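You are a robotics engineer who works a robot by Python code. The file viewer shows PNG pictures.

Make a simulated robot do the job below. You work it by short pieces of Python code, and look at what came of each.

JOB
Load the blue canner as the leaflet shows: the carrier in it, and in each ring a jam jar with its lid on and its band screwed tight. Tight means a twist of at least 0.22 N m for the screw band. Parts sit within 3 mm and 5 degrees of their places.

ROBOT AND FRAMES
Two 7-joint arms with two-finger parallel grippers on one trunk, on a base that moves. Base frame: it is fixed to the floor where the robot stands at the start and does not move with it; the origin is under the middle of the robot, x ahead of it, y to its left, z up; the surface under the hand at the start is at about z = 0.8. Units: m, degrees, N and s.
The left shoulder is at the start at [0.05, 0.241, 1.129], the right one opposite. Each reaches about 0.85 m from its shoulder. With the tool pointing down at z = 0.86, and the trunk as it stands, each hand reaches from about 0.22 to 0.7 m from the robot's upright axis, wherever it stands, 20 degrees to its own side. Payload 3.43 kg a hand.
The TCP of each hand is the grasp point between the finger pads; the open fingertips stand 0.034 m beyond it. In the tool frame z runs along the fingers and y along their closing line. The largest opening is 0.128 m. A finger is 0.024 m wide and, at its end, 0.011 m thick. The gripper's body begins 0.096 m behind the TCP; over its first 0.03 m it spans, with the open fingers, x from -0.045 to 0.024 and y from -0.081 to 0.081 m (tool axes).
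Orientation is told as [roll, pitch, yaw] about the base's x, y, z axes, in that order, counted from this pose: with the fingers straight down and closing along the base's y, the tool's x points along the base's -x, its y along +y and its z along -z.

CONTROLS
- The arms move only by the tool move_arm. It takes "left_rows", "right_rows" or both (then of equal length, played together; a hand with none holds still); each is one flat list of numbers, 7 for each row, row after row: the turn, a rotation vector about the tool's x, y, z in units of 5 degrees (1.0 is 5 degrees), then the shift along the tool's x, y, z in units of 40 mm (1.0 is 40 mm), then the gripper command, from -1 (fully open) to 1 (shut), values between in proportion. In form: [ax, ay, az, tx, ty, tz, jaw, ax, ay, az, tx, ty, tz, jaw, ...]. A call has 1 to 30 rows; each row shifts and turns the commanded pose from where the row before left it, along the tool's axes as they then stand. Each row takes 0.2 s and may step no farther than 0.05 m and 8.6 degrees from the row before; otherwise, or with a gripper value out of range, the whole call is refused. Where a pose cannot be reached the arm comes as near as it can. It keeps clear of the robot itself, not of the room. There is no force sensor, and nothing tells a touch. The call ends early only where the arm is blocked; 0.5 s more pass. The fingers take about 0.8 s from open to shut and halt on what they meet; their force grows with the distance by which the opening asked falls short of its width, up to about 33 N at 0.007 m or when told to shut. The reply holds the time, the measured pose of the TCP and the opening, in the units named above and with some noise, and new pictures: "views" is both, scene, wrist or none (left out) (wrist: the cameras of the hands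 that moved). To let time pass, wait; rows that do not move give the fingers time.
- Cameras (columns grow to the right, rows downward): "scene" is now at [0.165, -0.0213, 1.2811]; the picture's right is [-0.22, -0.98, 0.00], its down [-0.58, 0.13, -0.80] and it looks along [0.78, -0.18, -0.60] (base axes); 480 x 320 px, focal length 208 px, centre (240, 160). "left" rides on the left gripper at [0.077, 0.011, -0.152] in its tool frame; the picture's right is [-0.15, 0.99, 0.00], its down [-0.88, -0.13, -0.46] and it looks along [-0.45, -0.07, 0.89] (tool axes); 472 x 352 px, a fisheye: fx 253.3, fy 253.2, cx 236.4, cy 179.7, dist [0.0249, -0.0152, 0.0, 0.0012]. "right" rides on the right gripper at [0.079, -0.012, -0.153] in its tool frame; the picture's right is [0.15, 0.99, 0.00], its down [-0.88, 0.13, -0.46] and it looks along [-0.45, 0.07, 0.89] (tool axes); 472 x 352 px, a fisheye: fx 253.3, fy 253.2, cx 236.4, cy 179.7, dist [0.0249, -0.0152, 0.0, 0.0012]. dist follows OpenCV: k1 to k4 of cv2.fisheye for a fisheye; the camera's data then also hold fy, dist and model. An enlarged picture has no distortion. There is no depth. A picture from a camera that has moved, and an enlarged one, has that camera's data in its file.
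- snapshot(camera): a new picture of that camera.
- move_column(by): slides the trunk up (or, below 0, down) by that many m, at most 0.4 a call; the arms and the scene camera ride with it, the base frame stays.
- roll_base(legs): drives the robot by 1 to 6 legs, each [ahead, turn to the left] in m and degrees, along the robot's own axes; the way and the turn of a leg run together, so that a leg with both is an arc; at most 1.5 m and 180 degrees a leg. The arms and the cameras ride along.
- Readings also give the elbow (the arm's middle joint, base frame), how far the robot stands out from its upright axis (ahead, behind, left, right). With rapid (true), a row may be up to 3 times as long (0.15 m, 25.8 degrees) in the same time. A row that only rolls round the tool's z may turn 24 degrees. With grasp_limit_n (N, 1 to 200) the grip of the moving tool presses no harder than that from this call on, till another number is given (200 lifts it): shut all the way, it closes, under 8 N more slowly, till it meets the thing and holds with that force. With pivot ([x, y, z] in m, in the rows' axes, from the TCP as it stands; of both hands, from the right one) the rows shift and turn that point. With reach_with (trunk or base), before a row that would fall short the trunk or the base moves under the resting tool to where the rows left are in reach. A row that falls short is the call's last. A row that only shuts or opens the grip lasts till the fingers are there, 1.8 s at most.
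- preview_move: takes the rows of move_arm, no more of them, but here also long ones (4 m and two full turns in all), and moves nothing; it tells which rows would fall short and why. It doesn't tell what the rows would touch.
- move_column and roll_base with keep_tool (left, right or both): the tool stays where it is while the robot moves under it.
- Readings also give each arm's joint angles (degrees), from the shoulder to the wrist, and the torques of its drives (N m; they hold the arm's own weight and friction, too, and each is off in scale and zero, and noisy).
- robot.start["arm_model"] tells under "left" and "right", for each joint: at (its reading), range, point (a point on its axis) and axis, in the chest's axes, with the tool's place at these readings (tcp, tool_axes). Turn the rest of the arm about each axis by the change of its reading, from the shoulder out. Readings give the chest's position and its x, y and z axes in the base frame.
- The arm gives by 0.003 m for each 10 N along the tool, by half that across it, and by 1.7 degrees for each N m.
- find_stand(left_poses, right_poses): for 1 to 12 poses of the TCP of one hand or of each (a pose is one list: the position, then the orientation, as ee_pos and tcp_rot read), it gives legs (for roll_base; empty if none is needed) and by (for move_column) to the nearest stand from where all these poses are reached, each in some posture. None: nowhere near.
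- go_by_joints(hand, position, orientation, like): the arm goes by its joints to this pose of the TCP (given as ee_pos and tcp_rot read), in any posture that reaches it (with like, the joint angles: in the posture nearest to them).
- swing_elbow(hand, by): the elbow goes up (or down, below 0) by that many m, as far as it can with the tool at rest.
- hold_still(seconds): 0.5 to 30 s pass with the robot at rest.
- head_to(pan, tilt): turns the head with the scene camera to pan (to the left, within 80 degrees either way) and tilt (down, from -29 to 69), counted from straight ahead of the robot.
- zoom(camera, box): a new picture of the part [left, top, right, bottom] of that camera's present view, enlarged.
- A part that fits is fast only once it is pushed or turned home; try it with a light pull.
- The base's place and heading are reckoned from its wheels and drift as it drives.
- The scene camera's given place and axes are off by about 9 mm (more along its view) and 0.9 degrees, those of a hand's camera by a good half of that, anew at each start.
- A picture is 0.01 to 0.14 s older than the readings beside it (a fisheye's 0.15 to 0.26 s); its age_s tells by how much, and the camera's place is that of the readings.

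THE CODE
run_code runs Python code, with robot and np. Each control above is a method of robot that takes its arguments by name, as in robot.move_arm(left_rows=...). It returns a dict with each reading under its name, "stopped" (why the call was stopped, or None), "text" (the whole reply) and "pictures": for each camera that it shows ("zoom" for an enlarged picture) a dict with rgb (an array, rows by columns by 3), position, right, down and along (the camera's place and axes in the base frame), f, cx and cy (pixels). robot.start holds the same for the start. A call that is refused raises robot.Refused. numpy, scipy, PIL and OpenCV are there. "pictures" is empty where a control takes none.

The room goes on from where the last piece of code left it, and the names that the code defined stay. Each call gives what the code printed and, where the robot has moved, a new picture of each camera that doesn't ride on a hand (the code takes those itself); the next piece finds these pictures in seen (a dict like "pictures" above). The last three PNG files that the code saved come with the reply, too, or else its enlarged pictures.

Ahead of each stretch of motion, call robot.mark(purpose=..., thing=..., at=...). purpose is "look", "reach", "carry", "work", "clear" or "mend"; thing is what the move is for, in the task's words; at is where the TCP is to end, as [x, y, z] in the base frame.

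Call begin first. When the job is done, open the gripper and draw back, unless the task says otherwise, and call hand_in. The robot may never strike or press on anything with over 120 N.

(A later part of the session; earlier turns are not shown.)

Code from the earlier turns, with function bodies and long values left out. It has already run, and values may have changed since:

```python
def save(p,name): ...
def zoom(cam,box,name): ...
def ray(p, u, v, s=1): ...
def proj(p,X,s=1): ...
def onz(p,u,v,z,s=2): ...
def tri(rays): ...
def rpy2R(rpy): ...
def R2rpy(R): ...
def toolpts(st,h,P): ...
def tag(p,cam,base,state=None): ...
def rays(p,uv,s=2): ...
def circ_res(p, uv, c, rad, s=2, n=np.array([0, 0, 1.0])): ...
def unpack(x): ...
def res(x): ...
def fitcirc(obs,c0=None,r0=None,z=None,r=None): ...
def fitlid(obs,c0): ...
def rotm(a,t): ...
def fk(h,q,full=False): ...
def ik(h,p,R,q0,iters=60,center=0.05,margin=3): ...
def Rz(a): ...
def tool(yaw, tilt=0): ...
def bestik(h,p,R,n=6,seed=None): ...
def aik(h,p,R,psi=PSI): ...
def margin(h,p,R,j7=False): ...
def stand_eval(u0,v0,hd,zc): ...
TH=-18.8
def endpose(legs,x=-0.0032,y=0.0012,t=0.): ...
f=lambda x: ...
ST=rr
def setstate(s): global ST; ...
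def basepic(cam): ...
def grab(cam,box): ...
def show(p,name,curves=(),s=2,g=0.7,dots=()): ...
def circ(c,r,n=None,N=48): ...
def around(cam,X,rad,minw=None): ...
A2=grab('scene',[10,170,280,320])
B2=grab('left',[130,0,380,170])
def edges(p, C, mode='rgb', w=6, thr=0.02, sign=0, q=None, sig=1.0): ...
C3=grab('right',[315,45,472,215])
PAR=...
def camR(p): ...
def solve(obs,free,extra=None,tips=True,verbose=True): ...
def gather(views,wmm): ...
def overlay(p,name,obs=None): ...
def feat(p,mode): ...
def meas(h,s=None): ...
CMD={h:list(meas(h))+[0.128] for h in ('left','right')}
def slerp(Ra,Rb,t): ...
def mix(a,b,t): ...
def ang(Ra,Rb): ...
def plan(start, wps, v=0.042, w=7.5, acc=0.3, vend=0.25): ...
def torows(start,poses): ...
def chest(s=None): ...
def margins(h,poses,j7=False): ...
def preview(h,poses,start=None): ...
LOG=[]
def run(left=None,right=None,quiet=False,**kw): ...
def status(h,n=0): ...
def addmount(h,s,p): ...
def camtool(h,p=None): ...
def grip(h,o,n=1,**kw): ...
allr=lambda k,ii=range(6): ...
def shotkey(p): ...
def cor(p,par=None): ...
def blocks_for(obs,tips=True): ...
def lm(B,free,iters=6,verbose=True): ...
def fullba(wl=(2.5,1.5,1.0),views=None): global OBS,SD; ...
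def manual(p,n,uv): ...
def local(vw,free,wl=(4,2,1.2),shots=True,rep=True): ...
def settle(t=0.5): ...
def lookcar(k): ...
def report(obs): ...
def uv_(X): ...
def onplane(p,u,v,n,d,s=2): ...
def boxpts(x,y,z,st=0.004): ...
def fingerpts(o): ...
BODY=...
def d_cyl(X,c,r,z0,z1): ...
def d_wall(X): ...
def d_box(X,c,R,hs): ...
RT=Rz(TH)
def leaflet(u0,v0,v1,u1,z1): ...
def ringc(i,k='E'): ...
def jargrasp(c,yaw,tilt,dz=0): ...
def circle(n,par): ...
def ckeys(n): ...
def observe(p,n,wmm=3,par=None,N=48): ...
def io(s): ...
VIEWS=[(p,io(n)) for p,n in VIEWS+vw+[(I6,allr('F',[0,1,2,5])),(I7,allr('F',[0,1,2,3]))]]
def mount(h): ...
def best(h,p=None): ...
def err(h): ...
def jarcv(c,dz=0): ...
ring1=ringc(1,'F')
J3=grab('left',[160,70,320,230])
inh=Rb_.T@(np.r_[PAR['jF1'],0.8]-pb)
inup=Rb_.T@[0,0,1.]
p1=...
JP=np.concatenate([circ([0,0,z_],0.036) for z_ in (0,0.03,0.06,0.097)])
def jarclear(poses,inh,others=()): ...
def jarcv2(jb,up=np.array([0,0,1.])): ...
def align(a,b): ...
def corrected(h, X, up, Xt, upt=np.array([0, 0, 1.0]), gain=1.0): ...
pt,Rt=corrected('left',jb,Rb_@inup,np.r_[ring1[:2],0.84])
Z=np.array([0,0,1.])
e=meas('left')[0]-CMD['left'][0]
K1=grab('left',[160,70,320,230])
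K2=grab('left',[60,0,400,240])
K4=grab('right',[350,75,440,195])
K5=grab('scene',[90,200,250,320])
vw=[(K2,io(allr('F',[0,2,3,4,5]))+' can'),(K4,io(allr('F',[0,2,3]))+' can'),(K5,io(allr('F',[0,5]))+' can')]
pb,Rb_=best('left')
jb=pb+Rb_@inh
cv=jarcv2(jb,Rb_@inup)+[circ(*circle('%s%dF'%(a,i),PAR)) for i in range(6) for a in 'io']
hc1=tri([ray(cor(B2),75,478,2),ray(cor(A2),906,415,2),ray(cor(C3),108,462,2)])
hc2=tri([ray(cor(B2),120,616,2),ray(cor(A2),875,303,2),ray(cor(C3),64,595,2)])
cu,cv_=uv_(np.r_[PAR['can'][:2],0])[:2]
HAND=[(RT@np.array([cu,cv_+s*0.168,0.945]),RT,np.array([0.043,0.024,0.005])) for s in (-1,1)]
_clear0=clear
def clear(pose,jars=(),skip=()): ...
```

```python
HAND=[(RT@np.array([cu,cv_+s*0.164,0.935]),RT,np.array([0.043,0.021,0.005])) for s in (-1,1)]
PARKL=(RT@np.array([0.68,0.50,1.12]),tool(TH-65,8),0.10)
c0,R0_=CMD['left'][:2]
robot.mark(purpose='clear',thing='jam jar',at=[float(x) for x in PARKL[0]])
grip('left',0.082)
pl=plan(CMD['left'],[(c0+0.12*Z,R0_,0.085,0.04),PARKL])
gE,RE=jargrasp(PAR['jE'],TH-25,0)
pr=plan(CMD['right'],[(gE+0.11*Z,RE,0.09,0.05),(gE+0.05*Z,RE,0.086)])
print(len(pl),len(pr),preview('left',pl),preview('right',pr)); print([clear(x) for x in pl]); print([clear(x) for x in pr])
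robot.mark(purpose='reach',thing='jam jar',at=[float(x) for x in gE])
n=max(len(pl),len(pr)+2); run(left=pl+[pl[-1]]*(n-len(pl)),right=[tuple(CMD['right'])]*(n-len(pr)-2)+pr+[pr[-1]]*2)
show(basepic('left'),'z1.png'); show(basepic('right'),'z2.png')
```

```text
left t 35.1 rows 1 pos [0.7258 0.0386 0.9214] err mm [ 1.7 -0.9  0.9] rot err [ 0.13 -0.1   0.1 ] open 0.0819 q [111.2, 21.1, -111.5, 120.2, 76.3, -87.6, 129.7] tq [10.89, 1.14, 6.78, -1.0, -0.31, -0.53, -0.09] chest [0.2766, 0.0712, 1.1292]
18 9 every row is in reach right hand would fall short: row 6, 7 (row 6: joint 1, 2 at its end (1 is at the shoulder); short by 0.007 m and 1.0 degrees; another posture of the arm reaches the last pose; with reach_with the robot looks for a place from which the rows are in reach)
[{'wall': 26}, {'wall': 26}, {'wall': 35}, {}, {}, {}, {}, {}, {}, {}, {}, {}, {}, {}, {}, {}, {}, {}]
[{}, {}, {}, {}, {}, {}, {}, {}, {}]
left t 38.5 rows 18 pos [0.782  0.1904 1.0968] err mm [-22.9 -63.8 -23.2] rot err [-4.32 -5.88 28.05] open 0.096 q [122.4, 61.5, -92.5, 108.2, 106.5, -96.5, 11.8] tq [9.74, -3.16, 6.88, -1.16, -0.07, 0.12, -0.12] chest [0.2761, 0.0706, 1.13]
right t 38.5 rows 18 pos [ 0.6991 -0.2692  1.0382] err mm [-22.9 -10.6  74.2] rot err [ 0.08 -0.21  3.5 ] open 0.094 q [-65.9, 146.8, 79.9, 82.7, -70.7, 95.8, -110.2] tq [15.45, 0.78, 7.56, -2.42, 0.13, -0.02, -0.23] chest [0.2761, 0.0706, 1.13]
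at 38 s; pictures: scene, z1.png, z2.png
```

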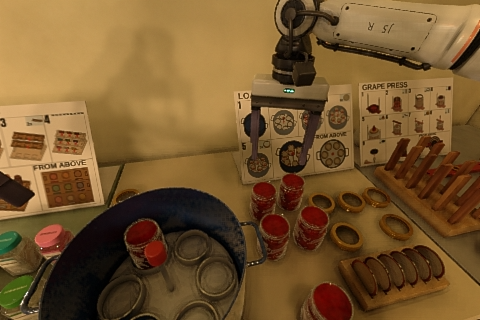

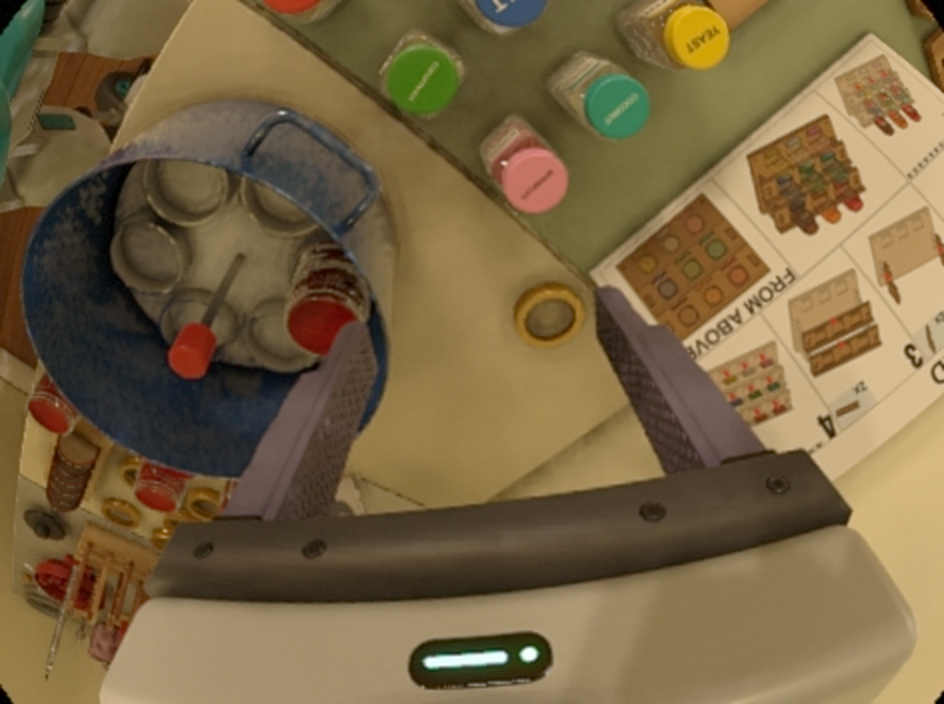

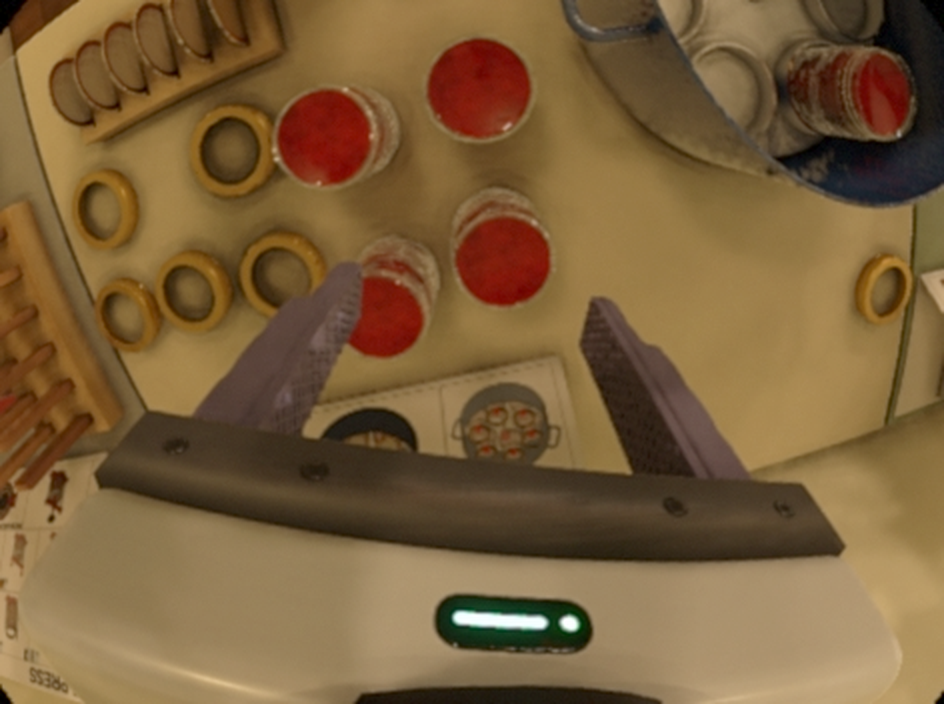

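```python
print(ST['text'])
def sols(h,p,R,wb=None):
    o,Rc_=chest(); Q,E,mg=aik(h,Rc_.T@(p-o),Rc_.T@R)
    if len(Q)==0: return None
    sg=1 if h=='left' else -1
    ok=((E[:,1]*sg>0.2)|(E[:,0]>0.24))&(Q[:,1]<np.pi/2)
    if wb: ok&=np.sign(Q[:,5])==wb
    m=np.where(ok,mg.min(1),-99); i=np.argmax(m); return int(m[i]),np.round(np.degrees(Q[i])).astype(int)
ZL=0.8975+0.0115+0.0012
def lidpose(c,yaw,beta,xo=-0.004,zo=0.029):
    R=tool(yaw,beta); return np.array(c)-R@np.array([xo,0,zo]),R
allj=lambda i:[np.r_[ringc(k,'F')[:2],0.912] for k in ((i+1)%6,(i-1)%6)]
for i in range(6):
    a=np.degrees(PAR['carF'][2])+60*i; print('ring',i,round(a-TH))
    for da in [-60,-40,-20,0,20,40,60]:
        p,R=lidpose(np.r_[ringc(i,'F')[:2],ZL],a+da,28)
        print('   ',da,[ (x[0],x[1][6]) if x else None for x in (sols('right',p,R,1),sols('right',p,R,-1))],clear((p,R,0.076),allj(i)))
for v in [-0.318,-0.16]:
    R=tool(TH-90,-62); p=RT@np.array([0.537,v,0.84])-R@np.array([-0.004,0,0.029]); print(sols('right',p,R,1),sols('right',p,R,-1))
```

```text
time_s: 38.5
left_ee_pos: [0.782, 0.1904, 1.0968]
left_tcp_rot: [4.1, -14.0, -56.5]
left_opening: 0.096
left_joint angles: [122.4, 61.5, -92.5, 108.2, 106.5, -96.5, 11.8]
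left_joint torques: [9.74, -3.16, 6.88, -1.16, -0.07, 0.12, -0.12]
left_elbow: [0.622, 0.4836, 1.2217]
right_ee_pos: [0.6991, -0.2692, 1.0382]
right_tcp_rot: [0.2, -0.1, -40.3]
right_opening: 0.094
right_joint angles: [-65.9, 146.8, 79.9, 82.7, -70.7, 95.8, -110.2]
right_joint torques: [15.45, 0.78, 7.56, -2.42, 0.13, -0.02, -0.23]
right_elbow: [0.4302, -0.3954, 1.2353]
right hand out of reach, approached as far as the arm can: row 13 (row 13: joint 1, 2 at its end (1 is at the shoulder); short by 0.006 m and 1.0 degrees)
left joints allow a turn about the tool's z of: [180.0, -160.0]
right joints allow a turn about the tool's z of: [280.0, -60.0]
trunk travel left (down, up): [-0.3, 0.101]
robot x, y, heading: [0.2743, 0.0711, -19.4]
stands out: [0.557, 0.28, 0.567, 0.462]
chest position: [0.2761, 0.0706, 1.13]
chest axes: [[0.945, -0.3271, -0.0002], [0.3271, 0.945, 0.0001], [0.0001, -0.0002, 1.0]]
head pan, tilt: [-12.6, 36.7]
ring 0 -29
    -60 [(3, np.int64(-20)), (3, np.int64(160))] {'wall': 3, 'knob': 5, 'j1': 11}
    -40 [(7, np.int64(-30)), (7, np.int64(150))] {'wall': 10, 'knob': 7, 'j0': 28, 'j1': 6}
    -20 [(12, np.int64(-40)), (12, np.int64(140))] {'wall': 19, 'knob': 22, 'j0': 14, 'j1': 5}
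    0 [(19, np.int64(-53)), (19, np.int64(127))] {'wall': 32, 'knob': 39, 'j0': 4, 'j1': 4}
    20 [(26, np.int64(-67)), (26, np.int64(113))] {'wall': 19, 'knob': 22, 'j0': 5, 'j1': 14}
    40 [(30, np.int64(-81)), (30, np.int64(99))] {'wall': 10, 'knob': 7, 'j0': 6, 'j1': 28, 'handle': 34}
    60 [(27, np.int64(-103)), (27, np.int64(77))] {'wall': 3, 'knob': 5, 'j0': 11}
ring 1 31
    -60 [(2, np.int64(-60)), (2, np.int64(120))] {'wall': 4, 'knob': 5, 'j1': 11}
    -40 [(10, np.int64(-73)), (10, np.int64(107))] {'wall': 11, 'knob': 7, 'j0': 28, 'j1': 6, 'handle': 34}
    -20 [(18, np.int64(-90)), (18, np.int64(90))] {'wall': 20, 'knob': 22, 'j0': 14, 'j1': 5}
    0 [(26, np.int64(-110)), (26, np.int64(70))] {'wall': 32, 'knob': 39, 'j0': 4, 'j1': 4}
    20 [(33, np.int64(-134)), (33, np.int64(46))] {'wall': 20, 'knob': 21, 'j0': 5, 'j1': 14}
    40 [(8, np.int64(156)), (36, np.int64(16))] {'wall': 11, 'knob': 6, 'j0': 6, 'j1': 28}
    60 [(23, np.int64(148)), (35, np.int64(-16))] {'wall': 3, 'knob': 5, 'j0': 11}
ring 2 91
    -60 [(15, np.int64(-96)), (15, np.int64(84))] {'wall': 5, 'knob': 4, 'j1': 11, 'handle': 5}
    -40 [(23, np.int64(-119)), (23, np.int64(61))] {'wall': 12, 'knob': 6, 'j0': 28, 'j1': 6, 'handle': 19}
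    -20 [(27, np.int64(-145)), (28, np.int64(34))] {'wall': 21, 'knob': 21, 'j0': 14, 'j1': 5, 'handle': 32}
    0 [(17, np.int64(154)), (30, np.int64(2))] {'wall': 33, 'knob': 39, 'j0': 4, 'j1': 4}
    20 [(26, np.int64(145)), (27, np.int64(-30))] {'wall': 21, 'knob': 20, 'j0': 5, 'j1': 14, 'handle': 31}
    40 [(21, np.int64(122)), (21, np.int64(-58))] {'wall': 12, 'knob': 5, 'j0': 6, 'j1': 28, 'handle': 18}
    60 [(12, np.int64(98)), (12, np.int64(-82))] {'wall': 4, 'knob': 5, 'j0': 11, 'handle': 4}
ring 3 151
    -60 [(17, np.int64(146)), (22, np.int64(1))] {'wall': 5, 'knob': 5, 'j1': 11}
    -40 [(27, np.int64(145)), (31, np.int64(-27))] {'wall': 12, 'knob': 5, 'j0': 28, 'j1': 6}
    -20 [(33, np.int64(137)), (33, np.int64(-43))] {'wall': 21, 'knob': 20, 'j0': 14, 'j1': 5}
    0 [(26, np.int64(113)), (26, np.int64(-67))] {'wall': 34, 'knob': 39, 'j0': 4, 'j1': 4}
    20 [(18, np.int64(92)), (18, np.int64(-88))] {'wall': 22, 'knob': 20, 'j0': 5, 'j1': 14}
    40 [(9, np.int64(73)), (9, np.int64(-107))] {'wall': 12, 'knob': 6, 'j0': 6, 'j1': 28, 'handle': 35}
    60 [(1, np.int64(54)), (1, np.int64(-126))] {'wall': 5, 'knob': 5, 'j0': 11}
ring 4 211
    -60 [(39, np.int64(103)), (39, np.int64(-73))] {'wall': 4, 'knob': 5, 'j1': 11, 'handle': 39}
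    -40 [(33, np.int64(87)), (33, np.int64(-93))] {'wall': 11, 'knob': 6, 'j0': 28, 'j1': 6, 'handle': 32}
    -20 [(25, np.int64(68)), (25, np.int64(-112))] {'wall': 20, 'knob': 20, 'j0': 14, 'j1': 5}
    0 [(18, np.int64(53)), (18, np.int64(-127))] {'wall': 33, 'knob': 39, 'j0': 4, 'j1': 4}
    20 [(12, np.int64(39)), (12, np.int64(-141))] {'wall': 21, 'knob': 21, 'j0': 5, 'j1': 14}
    40 [(8, np.int64(25)), (8, np.int64(-155))] {'wall': 12, 'knob': 7, 'j0': 6, 'j1': 28}
    60 [(6, np.int64(14)), (5, np.int64(-166))] {'wall': 4, 'knob': 5, 'j0': 11}
ring 5 271
    -60 [(19, np.int64(33)), (19, np.int64(-147))] {'wall': 3, 'knob': 5, 'j1': 11, 'handle': 3}
    -40 [(15, np.int64(19)), (13, np.int64(-158))] {'wall': 10, 'knob': 6, 'j0': 28, 'j1': 6, 'handle': 17}
    -20 [(14, np.int64(8)), (4, np.int64(-167))] {'wall': 19, 'knob': 21, 'j0': 14, 'j1': 5, 'handle': 31}
    0 [(13, np.int64(-3)), (5, np.int64(167))] {'wall': 32, 'knob': 39, 'j0': 4, 'j1': 4}
    20 [(15, np.int64(-13)), (10, np.int64(162))] {'wall': 20, 'knob': 22, 'j0': 5, 'j1': 14, 'handle': 30}
    40 [(18, np.int64(-24)), (17, np.int64(155))] {'wall': 11, 'knob': 7, 'j0': 6, 'j1': 28, 'handle': 16}
    60 [(23, np.int64(-37)), (23, np.int64(143))] {'wall': 3, 'knob': 5, 'j0': 11, 'handle': 3}
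(15, array([  90,   85, -128,   59,  -19,  100, -133])) (12, array([  22,   85,  -49,   59,  151, -102,   52]))
(31, array([ -35,   70,   21,   99,  -46,   83, -101])) (29, array([-35,  70,  21,  99, 134, -83,  79]))
at 38 s; pictures: none, as the robot has not moved
```

```python
CMD['left']=list(meas('left'))+[0.096]; CMD['right']=list(meas('right'))+[0.094]
tp=gE+np.array([0,0,0.125]); m_,q_=sols('right',tp,RE,1); print(m_,q_)
robot.mark(purpose='reach',thing='jam jar',at=[float(x) for x in gE])
try:
    s=robot.go_by_joints(hand='right',position=[float(x) for x in tp],orientation=[float(x) for x in R2rpy(RE)],like=[float(x) for x in q_]); setstate(s); print(s['text'])
    CMD['right']=[tp,RE,0.094]
except robot.Refused as ex: print('refused',ex)
```

```text
27 [ 122   25 -116   76  -60   88 -112]
time_s: 45.5
left_ee_pos: [0.7819, 0.1905, 1.097]
left_tcp_rot: [4.1, -14.0, -56.5]
left_opening: 0.096
left_joint angles: [122.5, 61.4, -92.3, 108.0, 106.6, -96.8, 11.8]
left_joint torques: [8.77, -3.29, 7.22, -1.55, -0.02, 0.22, -0.13]
left_elbow: [0.6213, 0.4829, 1.2141]
right_ee_pos: [0.7215, -0.258, 1.0384]
right_tcp_rot: [-0.1, -0.2, -43.9]
right_opening: 0.094
right_joint angles: [122.1, 25.7, -115.0, 76.0, -60.2, 88.4, -111.7]
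right_joint torques: [15.32, -0.45, 7.1, -3.88, 0.02, 0.09, -0.13]
right_elbow: [0.4398, -0.364, 1.274]
trunk travel left (down, up): [-0.3, 0.101]
robot x, y, heading: [0.2743, 0.0711, -19.4]
stands out: [0.577, 0.28, 0.567, 0.432]
chest position: [0.277, 0.0712, 1.1282]
chest axes: [[0.945, -0.3271, -0.0001], [0.3271, 0.945, -0.0001], [0.0001, 0.0001, 1.0]]
head pan, tilt: [-12.6, 36.7]
at 46 s; pictures: scene
```

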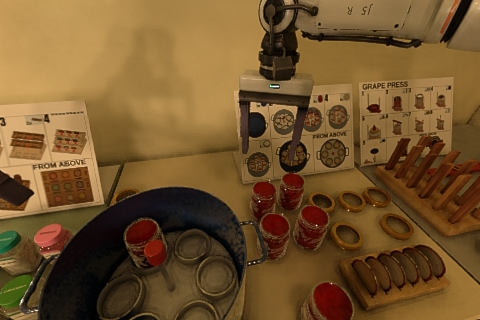

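```python
def run(left=None,right=None,quiet=False,check=True,**kw):
    P_={h:list(x) for h,x in (('left',left),('right',right)) if x is not None}; n=max(len(x) for x in P_.values())
    for h in P_: P_[h]+=[P_[h][-1]]*(n-len(P_[h]))
    if check:
        for h in P_:
            t=preview(h,P_[h])
            if 'every row is in reach' not in t: raise RuntimeError('preview '+h+': '+t)
    k=int(np.ceil(n/30)); m=int(np.ceil(n/k))
    for i in range(0,n,m):
        s=robot.move_arm(views='none',**{h+'_rows':torows(CMD[h],P_[h][i:i+m]) for h in P_},**kw); setstate(s)
        for h in P_: CMD[h]=list(P_[h][i:i+m][-1])
        LOG.append((s,{h:list(CMD[h]) for h in CMD}))
        if s['stopped'] or 'out of reach' in s['text'] or 'blocked' in s['text']: print('STOPPED',s['stopped'],s['text']); raise RuntimeError('stopped')
    if not quiet:
        for h in P_: status(h,n)
    return s
def still(p,n=2): return list(p)+[p[-1]]*n
pl=plan(CMD['left'],[PARKL]); pr=plan(CMD['right'],[(gE+0.045*Z,RE,0.086)],v=0.03)
n=max(len(pl),len(pr))+2
run(left=still(pl,n-len(pl)),right=still(pr,n-len(pr)))
addmount('right',ST,basepic('right')); addmount('left',ST,basepic('left'))
show(basepic('left'),'z1.png'); show(basepic('right'),'z2.png')
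```

```text
left t 47.3 rows 8 pos [0.8036 0.2535 1.1203] err mm [-1.3 -0.7  0.3] rot err [-0.19 -0.12 -0.19] open 0.1002 q [122.1, 61.5, -91.4, 90.8, 111.3, -109.3, -30.1] tq [9.98, -3.32, 6.8, -0.36, 0.13, 0.19, -0.14] chest [0.2769, 0.0712, 1.1287]
right t 47.3 rows 8 pos [ 0.7208 -0.2575  0.9586] err mm [-1.2  1.1 -0.4] rot err [-0.    0.14 -0.1 ] open 0.086 q [116.0, 27.0, -118.4, 81.5, -64.4, 79.1, -109.1] tq [15.96, -1.34, 7.25, -3.76, 0.09, 0.13, -0.23] chest [0.2769, 0.0712, 1.1287]
at 47 s; pictures: scene, z1.png, z2.png
```

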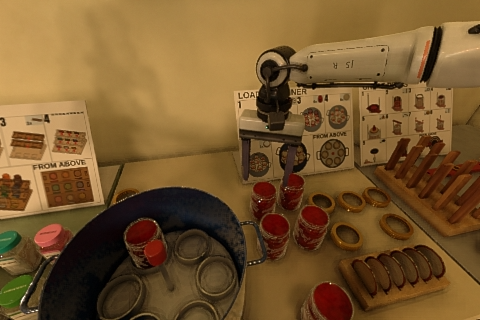

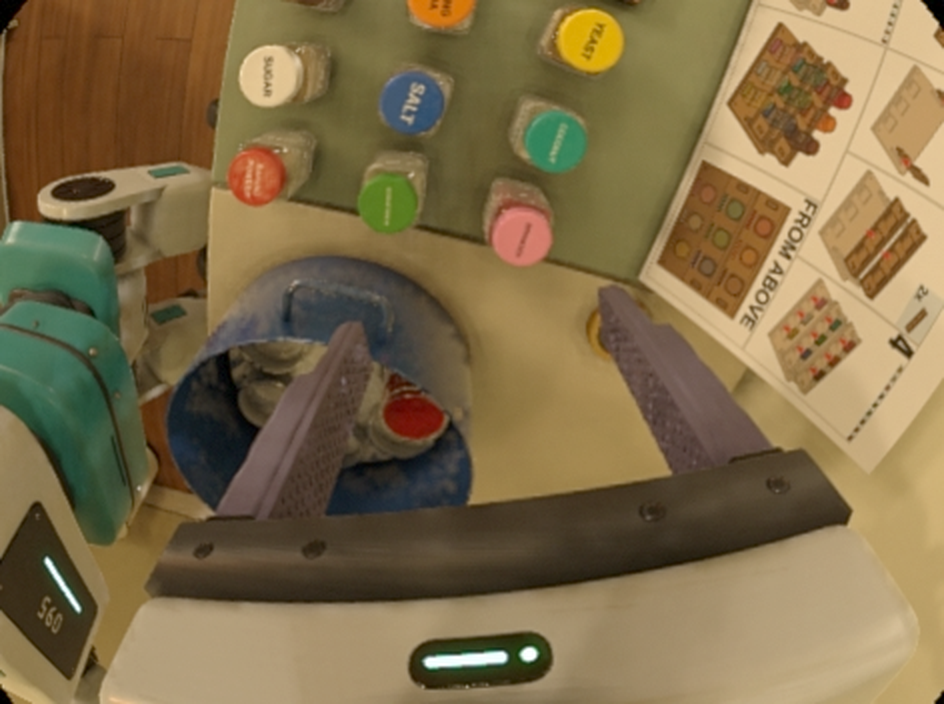

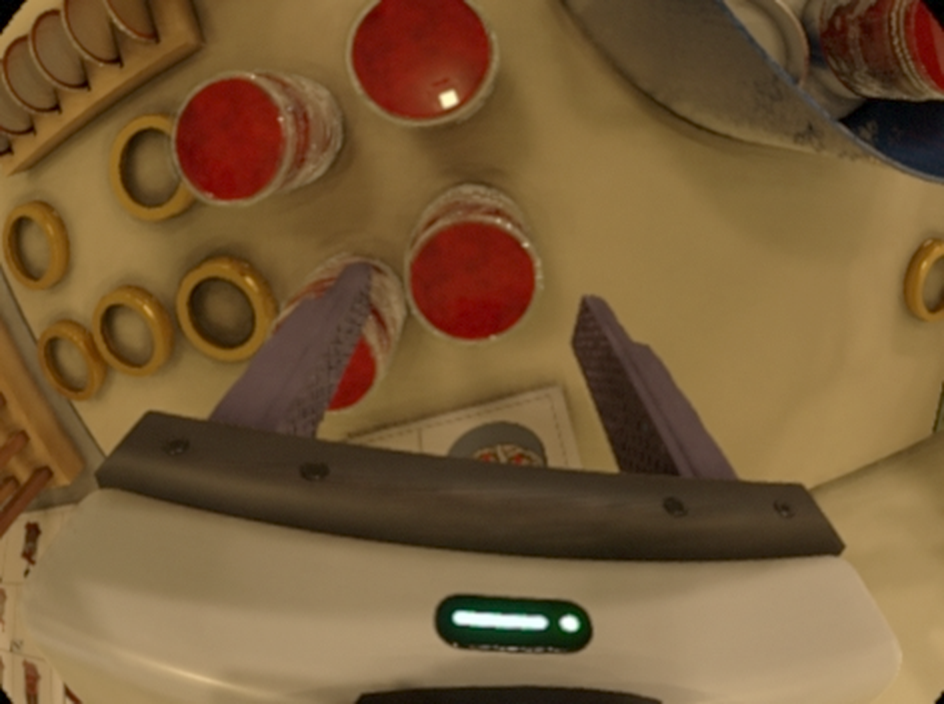

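```python
def visible(cam,X,m=6):
    b=cor(basepic(cam)); X=np.array(X); H,W=b['rgb'].shape[:2]
    if (X-b['position'])@b['along']<0.02: return False
    u,v=proj(b,X)[0]
    if cam!='scene':
        lim=(210+(u-75)*0.1) if cam=='right' else (260-(u-85)*0.1)
        if v>lim-m: return False
    return m<u<W-m and m<v<H-m
def auto(cam,names,pad=0.012):
    out=[]
    for n in names.split():
        c=circle(n,PAR)
        if n=='can':
            C=circ(*c,N=60); C=np.array([x for x in C if visible(cam,x)])
            if len(C)<8: continue
            uv=proj(cor(basepic(cam)),C); H,W=basepic(cam)['rgb'].shape[:2]; lo=np.maximum(uv.min(0)-8,0); hi=np.minimum(uv.max(0)+8,[W,H])
            out.append((grab(cam,[*lo,*hi]),'can'))
        elif visible(cam,c[0]): out.append((around(cam,c[0],c[1]+pad),io(n)))
    return out
PAR['j1']=np.r_[ringc(1,'F')[:2],0.0115]
vw=auto('right','jB jC jE b1 b3 b4 b5 b6 can')+auto('scene','jA jB jC jD jE j1 can r0F r5F r2F b1 b2')+auto('left','j1 can')
local(vw,['j1'],wl=(3,1.5),rep=False)
T1=grab('right',[155,115,215,175]); T2=grab('right',[270,130,330,190]); T3=around('scene',meas('right')[0],0.075)
VIEWS+=vw
fullba((1.5,0.9))
for k,v in PAR.items():
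    if not k.startswith('sh') or k.endswith('%.1f'%ST['time_s']): print(k,v*1000,np.round(SD[k]*1000,1))
def tipcv(h,o=None):
    p,R=best(h); o=o or ST[h+'_opening']; w,tz,dy=PAR['tip']
    return [p+np.array([[sx*w,sy*(o/2+dy),tz] for sx in (-1,1) for sy in (-1,1)])@R.T]
show(T1,'z1.png',tipcv('right'));show(T2,'z2.png',tipcv('right'));show(T3,'z3.png',tipcv('right'))
```

```text
j1 [738.2215  41.8268  11.9389] [0.2 0.2 0.3]
cost 2230.6 step 0.00006
cost 2015.4 step 0.00003
scene [ -0.3515   2.5385  -5.7205  -3.677   -7.1015 -20.4762] [0.4 0.5 0.6 0.6 0.8 0.7]
left [ -3.5878  -1.2972 -13.7203   6.0343  -2.4282   6.4071] [0.3 0.3 0.6 0.7 0.8 0.8]
right [-1.1731  7.3446 -5.1429 -4.3934  3.5503  3.069 ] [0.3 0.3 0.6 0.7 0.7 0.8]
odo [5.1374 0.0843 6.0487] [0.4 0.4 0.8]
tip [11.4807 34.367   0.4633] [0.2 0.5 0.2]
can [645.6094  24.22   959.89   146.5723] [0.3 0.3 0.5 0.1]
car [ 915.0325 -129.1826 -845.0178] [0.4 0.3 1.1]
ring [ 92.6454 830.3258  38.8737] [0.1 0.6 0. ]
jam [891.5251  30.0264] [0.6 0. ]
bnd [817.0338  27.8134] [0.6 0. ]
jA [ 455.0039 -202.9282] [0.3 0.3]
jB [ 594.2773 -309.4944] [0.3 0.3]
jC [ 621.144  -215.0398] [0.3 0.3]
jD [ 710.7239 -349.2895] [0.4 0.3]
jE [ 722.3304 -259.0833] [0.3 0.3]
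b1 [ 495.9934 -538.9224] [0.5 0.5]
b2 [ 544.4838 -397.3944] [0.4 0.4]
b3 [ 654.9945 -428.1827] [0.4 0.4]
b4 [ 614.0508 -512.5883] [0.4 0.5]
b5 [ 586.2381 -595.2591] [0.5 0.5]
jF [1072.2573   14.6106] [0.6 0.4]
b6 [961.8117  67.9844] [0.5 0.4]
carB [ 939.5567 -146.3506 -841.408 ] [0.4 0.3 1. ]
carC [ 649.5613   25.0501 -841.51    184.8225   -5.5957    3.5976] [0.5 0.4 1.1 0.5 1.3 1.1]
carD [ 642.7269   24.3522 -839.1213   14.1157    4.3242   -4.6477] [0.3 0.3 1.  0.2 1.  1.2]
carE [ 646.16     23.5683 -839.3488    3.9871    1.8596   -1.9561] [0.3 0.3 1.2 0.2 1.2 1.2]
carF [ 645.9894   23.0899 -840.1262    3.7784] [0.3 0.3 1.  0.2]
rw [1.5886] [0.]
jF1 [1071.9538   14.2583] [300. 300.]
j1 [738.7518  41.482   12.7749] [0.4 0.3 0.3]
sh_scene_47.3 [-0.2605 -0.0796 -0.2624 -0.4464 -0.0468 -0.6552] [0.3 0.3 0.3 0.7 0.6 0.6]
sh_right_47.3 [ 0.5142 -0.7707 -0.1553 -1.5478 -2.0114  0.0326] [0.3 0.3 0.3 0.8 0.7 0.6]
sh_left_47.3 [ 0.0763  0.715  -0.0763 -1.4158  0.0823 -0.5352] [0.4 0.4 0.4 0.9 0.9 1.1]
at 47 s; pictures: z1.png, z2.png, z3.png
```

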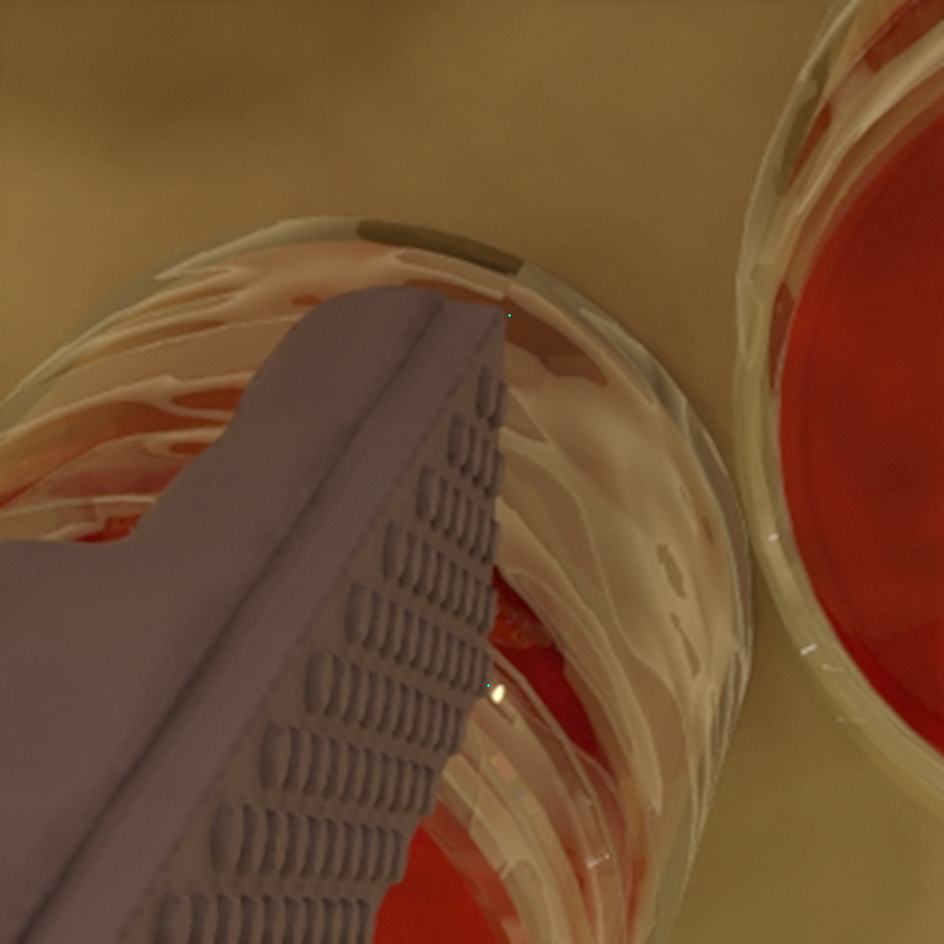

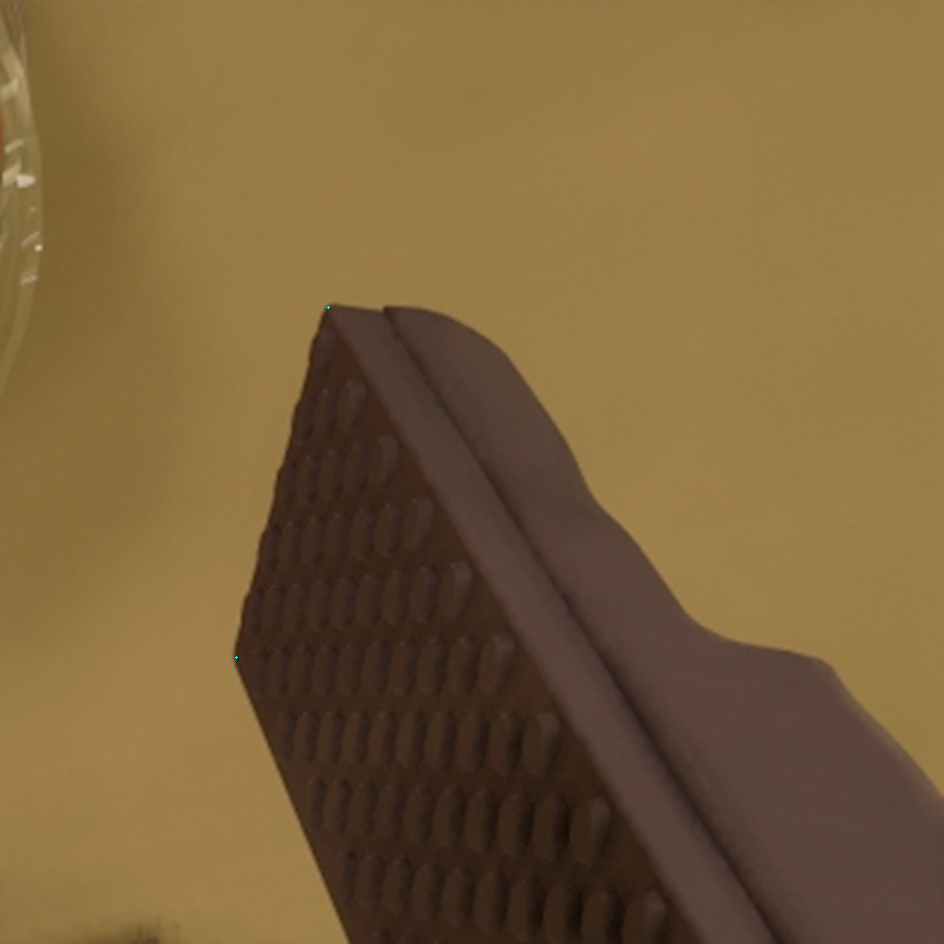

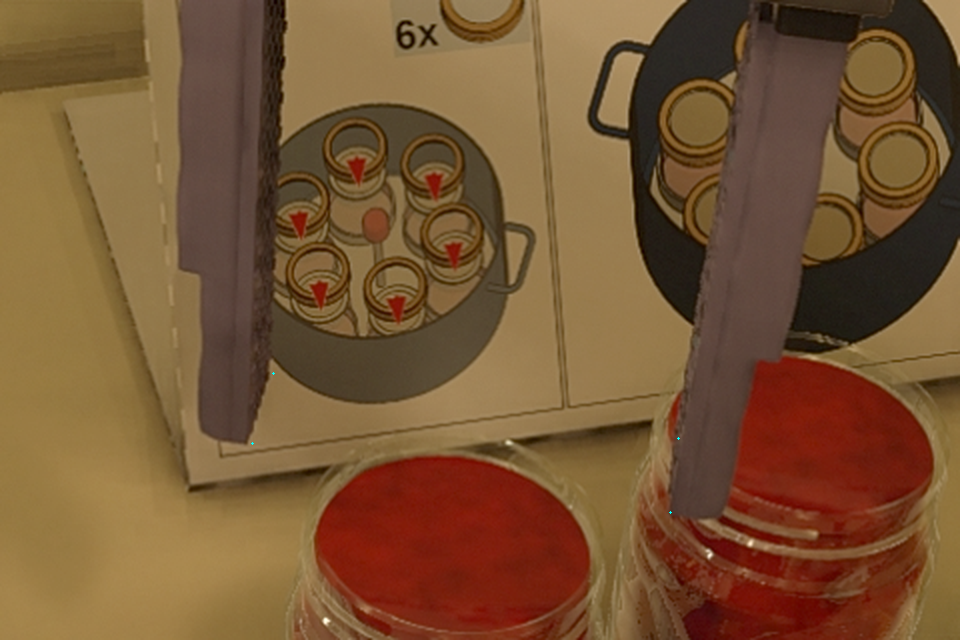

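```python
HELD={}
ZJ=0.812
def fl(x): return [float(v) for v in x]
def look(names,free=(),wl=(2.5,1.2),rep=False):
    vw=[]
    for cam,ns in names.items(): vw+=auto(cam,ns)
    local(vw,list(free),wl=wl,rep=rep); return vw
def pick_jar(h,j,yaw,tilt=0,op=0.084):
    g,R=jargrasp(PAR[j],yaw,tilt); e,eR=err(h)
    robot.mark(purpose='reach',thing='jam jar',at=fl(g))
    run(**{h:plan(CMD[h],[(g-e,eR.T@R,op)],v=0.03)})
    grip(h,0); assert 0.058<ST[h+'_opening']<0.07
    settle()
    k=j+'g'; PAR[k]=PAR[j].copy(); vw=auto(h,k); local(vw,[k],wl=(2.5,1.2),shots=False,rep=False)
    pb,Rb_=best(h); HELD[h]=(Rb_.T@(np.r_[PAR[k],0.8]-pb),Rb_.T@Z); print('in hand',HELD[h]); show(vw[0][0],'z1.png',jarcv(PAR[k]))
def carry_jar(h,i,yaw,others,via=None):
    inh,inup=HELD[h]; c0,R0_=CMD[h][:2]; rc_=ringc(i,'F'); e,eR=err(h)
    y0=np.degrees(np.arctan2(-R0_[1,0],-R0_[0,0])); dy=(yaw-y0+180)%360-180; R1=Rz(dy)@R0_
    tgt=np.r_[rc_[:2],rc_[2]+0.009]-Rz(dy)@eR@R0_@inh+[0,0,0.001]
    top=c0[2]+0.183; d=(tgt-c0)*[1,1,0]; d/=np.linalg.norm(d)
    wps=[(np.r_[c0[:2],top]+(via if via is not None else 0.012*d),R0_,0,0.045),(np.r_[tgt[:2],top],R1,0,0.022),(tgt,R1,0,0,0.75)]
    p=plan(CMD[h],wps,v=0.042,acc=0.22,vend=0.12)
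    cl=[]
    for q,R,o in p:
        X=q+R@inh+JP; cl.append(int(1000*min([d_wall(X),d_cyl(X,PAR['can'],0.015,0.8,0.97)]+[d_box(X,*b) for b in HAND]+[d_cyl(X,c,0.036,0.8,c[2]) for c in others])))
    print(len(p),cl,clear((p[-1][0],p[-1][1],0.064),others)); assert min(cl)>8
    robot.mark(purpose='carry',thing='jam jar',at=fl(tgt-[0,0,0.032]))
    run(**{h:still(p)})
def check_jar(h,i,filled):
    inh,inup=HELD[h]; free=[k for k in range(6) if k not in filled and k!=i]; js=' '.join('j%d'%k for k in filled)
    vw=look({h:allr('F',free+[i])+' can '+js,'scene':allr('F',[k for k in free if k in(0,2,5)])+' can'})
    pb,Rb_=best(h); jb=pb+Rb_@inh; up=Rb_@inup; print('jar base',jb,'off ring mm',(jb-ringc(i,'F'))*1000,'up',up)
    cv=jarcv2(jb,up)+[circ(*circle('%s%dF'%(a,k),PAR)) for k in range(6) for a in 'io']
    show(around(h,jb+0.06*Z,0.065),'z2.png',cv)
    if visible('scene',jb+0.04*Z): show(around('scene',jb+0.04*Z,0.07),'z3.png',cv)
    return jb,up,vw
TJ=lambda names:[np.r_[PAR[n][:2],0.8975] for n in names.split()]
CJ=lambda ii:[np.r_[ringc(k,'F')[:2],0.91] for k in ii]
pick_jar('right','jE',TH-25)
carry_jar('right',0,TH-22,TJ('jA jB jC jD')+CJ([1]))
jb,up,vw=check_jar('right',0,[1]); VIEWS+=vw
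```

```text
right t 49.0 rows 4 pos [ 0.7227 -0.2588  0.9138] err mm [-0.2  0.7 -0.1] rot err [ 0.03 -0.2  -0.15] open 0.0985 q [112.5, 27.1, -121.0, 83.0, -66.9, 73.2, -108.2] tq [15.73, -0.28, 7.49, -3.64, 0.11, 0.16, -0.22] chest [0.2771, 0.071, 1.1284]
right t 50.1 rows 1 pos [ 0.7225 -0.2591  0.9138] err mm [-0.4  0.4 -0.1] rot err [ 0.1  -0.27 -0.15] open 0.0641 q [112.5, 27.2, -121.0, 83.1, -66.9, 73.1, -108.3] tq [15.73, -0.71, 7.33, -3.28, 0.06, 0.06, -0.19] chest [0.2771, 0.0711, 1.1284]
jEg [ 721.9377 -258.9506] [0.1 0.1]
in hand (array([ 0.0004, -0.0011,  0.1152]), array([-0.0025,  0.0093, -1.    ]))
16 [19, 20, 23, 29, 61, 73, 38, 21, 21, 21, 16, 16, 16, 16, 16, 16] {'wall': 24, 'j4': 19}
right t 54.5 rows 18 pos [ 0.7068 -0.0459  0.9629] err mm [-1.1  0.1  3.6] rot err [ 0.11 -0.12 -0.2 ] open 0.0641 q [118.4, 2.8, -113.5, 83.1, -58.0, 73.9, -88.4] tq [15.95, 3.5, 8.59, -5.74, 0.11, 0.2, -0.2] chest [0.2774, 0.071, 1.1282]
jar base [ 0.7067 -0.0438  0.8479] off ring mm [-1.0774  2.077  13.8196] up [ 0.0029 -0.0018  1.    ]
at 54 s; pictures: scene, z1.png, z2.png, z3.png
```

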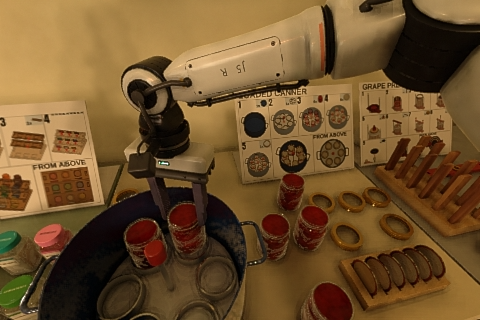

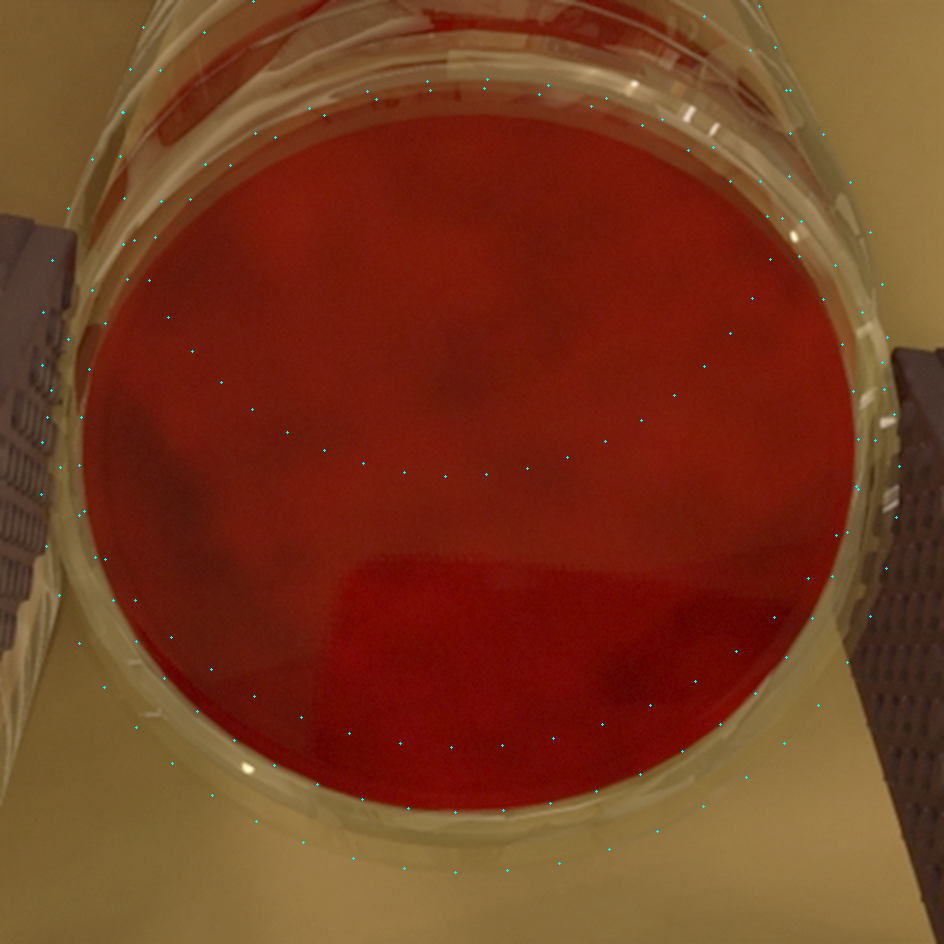

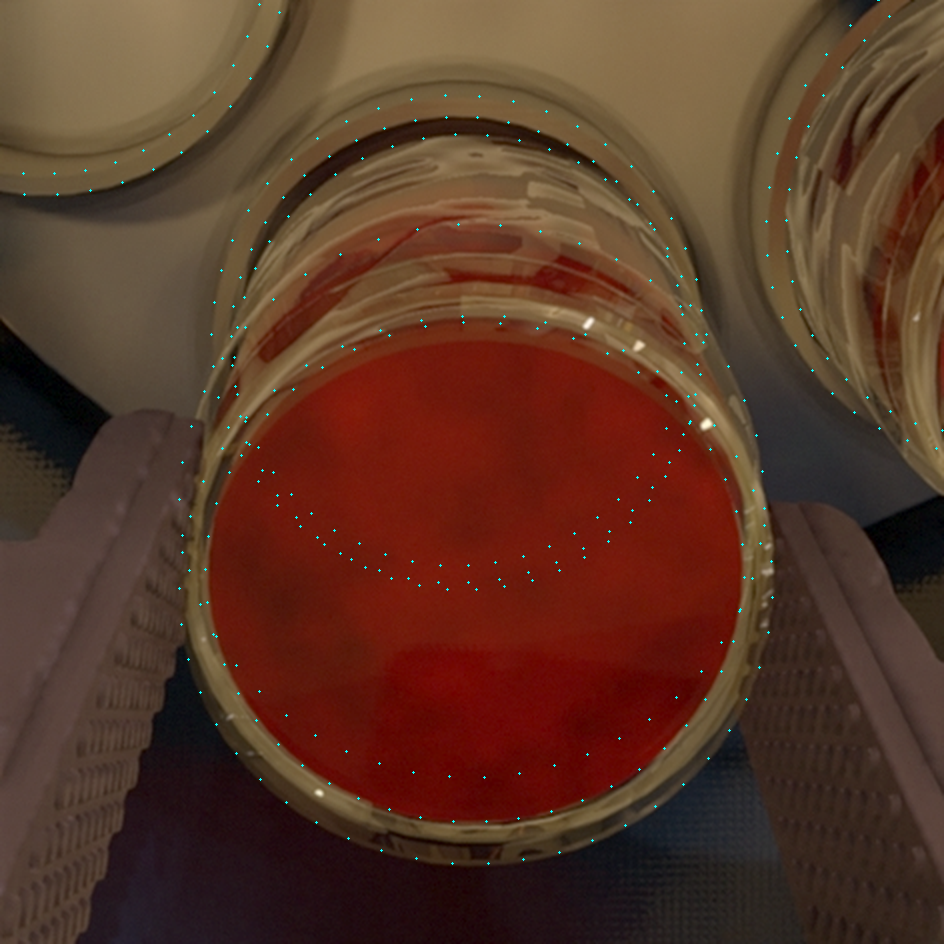

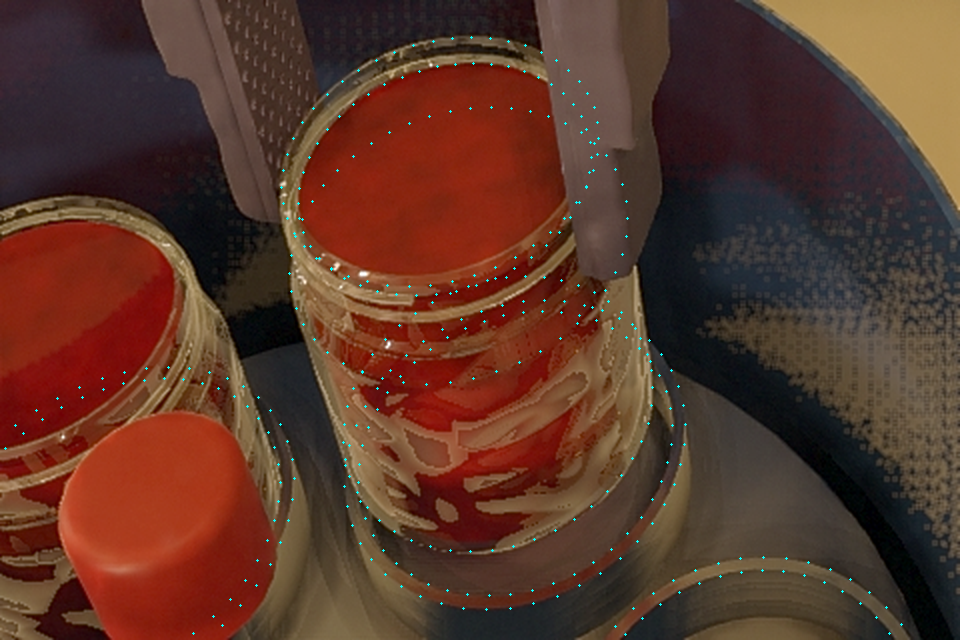

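```python
_plan0=plan
def plan(start,wps,**kw):
    p=_plan0(start,wps,**kw); o=[x[2] for x in p]; o0=start[2]
    for i in range(len(o)-2,-1,-1):
        if abs(o[i]-o[i+1])<0.004: o[i]=o[i+1]
    for i in range(len(o)):
        if abs(o[i]-o0)<0.004: o[i]=o0
        else: break
    return [(a,b,c) for (a,b,_),c in zip(p,o)]
def insert_jar(h,i,jb,up):
    rc_=ringc(i,'F'); pt,Rt=corrected(h,jb,up,np.r_[rc_[:2],0.84],gain=0.6); e0=meas(h)[0]-CMD[h][0]
    run(**{h:[(pt,Rt,0),(pt-0.005*Z,Rt,0),(pt-0.010*Z,Rt,0),(pt-0.015*Z,Rt,0)]})
    e=meas(h)[0]-CMD[h][0]; assert e[2]-e0[2]<0.004, 'jar rests on the ring'
    run(**{h:[(pt-0.022*Z,Rt,0),(pt-0.027*Z,Rt,0),(pt-0.0295*Z,Rt,0)]})
    pb,Rb_=meas(h); print('jar base',pb+Rb_@HELD[h][0])
inh,inup=HELD['right']; HELD['right']=(inh*[1,0.5,1],inup*[1,0.5,1])
pb,Rb_=best('right'); insert_jar('right',0,pb+Rb_@HELD['right'][0],Rb_@HELD['right'][1])
```

```text
right t 55.6 rows 4 pos [ 0.7097 -0.0472  0.9363] err mm [ 1.   0.9 -0.1] rot err [-0.09  0.2  -0.1 ] open 0.0641 q [116.7, 2.1, -116.0, 83.3, -59.0, 71.3, -88.4] tq [16.68, 4.44, 8.06, -5.19, 0.02, 0.18, -0.22] chest [0.2774, 0.071, 1.1284]
right t 56.4 rows 3 pos [ 0.7089 -0.049   0.9269] err mm [ 0.2 -0.9  5. ] rot err [ 0.16 -0.28 -0.2 ] open 0.0641 q [115.7, 2.2, -116.6, 84.0, -60.1, 69.8, -87.8] tq [13.24, 2.51, 5.05, -3.48, -0.18, -0.19, -0.16] chest [0.2766, 0.0711, 1.1286]
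jar base [ 0.7092 -0.0489  0.8117]
at 56 s; pictures: scene
```

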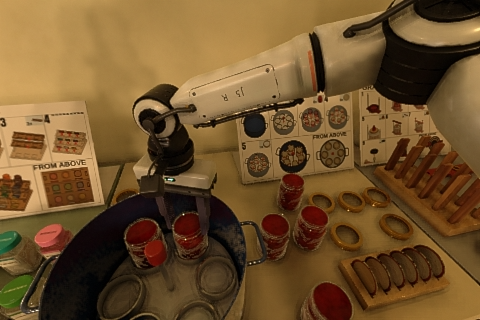

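```python
def leave_to(h,target,op_rel=0.078,relieve=0.003,thing='jam jar',nxt='jam jar',at=None,top=1.03,mid=None,blend=0.05):
    c0,R0_=CMD[h][:2]
    robot.mark(purpose='clear',thing=thing,at=fl(np.r_[c0[:2],top]))
    run(**{h:[(c0+relieve*Z,R0_,op_rel)]},quiet=True)
    tp,R,op=target
    wps=[(np.r_[c0[:2],top+0.02],R0_,op_rel,0.04)]+(mid or [(np.r_[tp[:2],top+0.01],R,op,blend)])+[(tp,R,op)]
    p=plan(CMD[h],wps,vend=0.2)
    print(len(p),[clear(x) for x in p])
    assert min(min(list(clear(x).values())+[40]) for x in p)>3
    robot.mark(purpose='reach',thing=nxt,at=fl(at if at is not None else tp))
    run(**{h:still(p)})
def pre_jar(j,yaw,tilt=0):
    g,R=jargrasp(PAR[j],yaw,tilt); return (g+0.04*Z,R,0.086),g
t_,g=pre_jar('jD',TH-60); leave_to('right',t_,at=g)
PAR['j0']=np.r_[ringc(0,'F')[:2],0.012]
vw=look({'right':'jB jC jD b2 b3 b4 b1 can','scene':'jA jB jC j0 j1 can r5F r2F','left':'j0 j1 can'},free=['j0','jD']); VIEWS+=vw
print((PAR['j0'][:2]-ringc(0,'F')[:2])*1000)
show(vw[2][0],'z1.png',jarcv(PAR['jD']))
```

```text
14 [{'wall': 16}, {'wall': 19}, {'wall': 27}, {}, {}, {}, {}, {}, {}, {}, {}, {}, {}, {}]
right t 60.2 rows 16 pos [ 0.7104 -0.3508  0.9539] err mm [-0.3 -1.5 -0.1] rot err [0.08 0.12 0.1 ] open 0.0862 q [116.5, 34.8, -123.5, 76.8, -64.4, 79.1, -87.3] tq [15.87, -1.9, 7.3, -3.0, 0.11, 0.14, -0.19] chest [0.2767, 0.0721, 1.1297]
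j0 [709.2119 -47.4412  12.4206] [0.2 0.2 0.3]
jD [ 710.3883 -349.6626] [0.2 0.2]
[ 1.3939 -1.5356]
at 60 s; pictures: scene, z1.png
```

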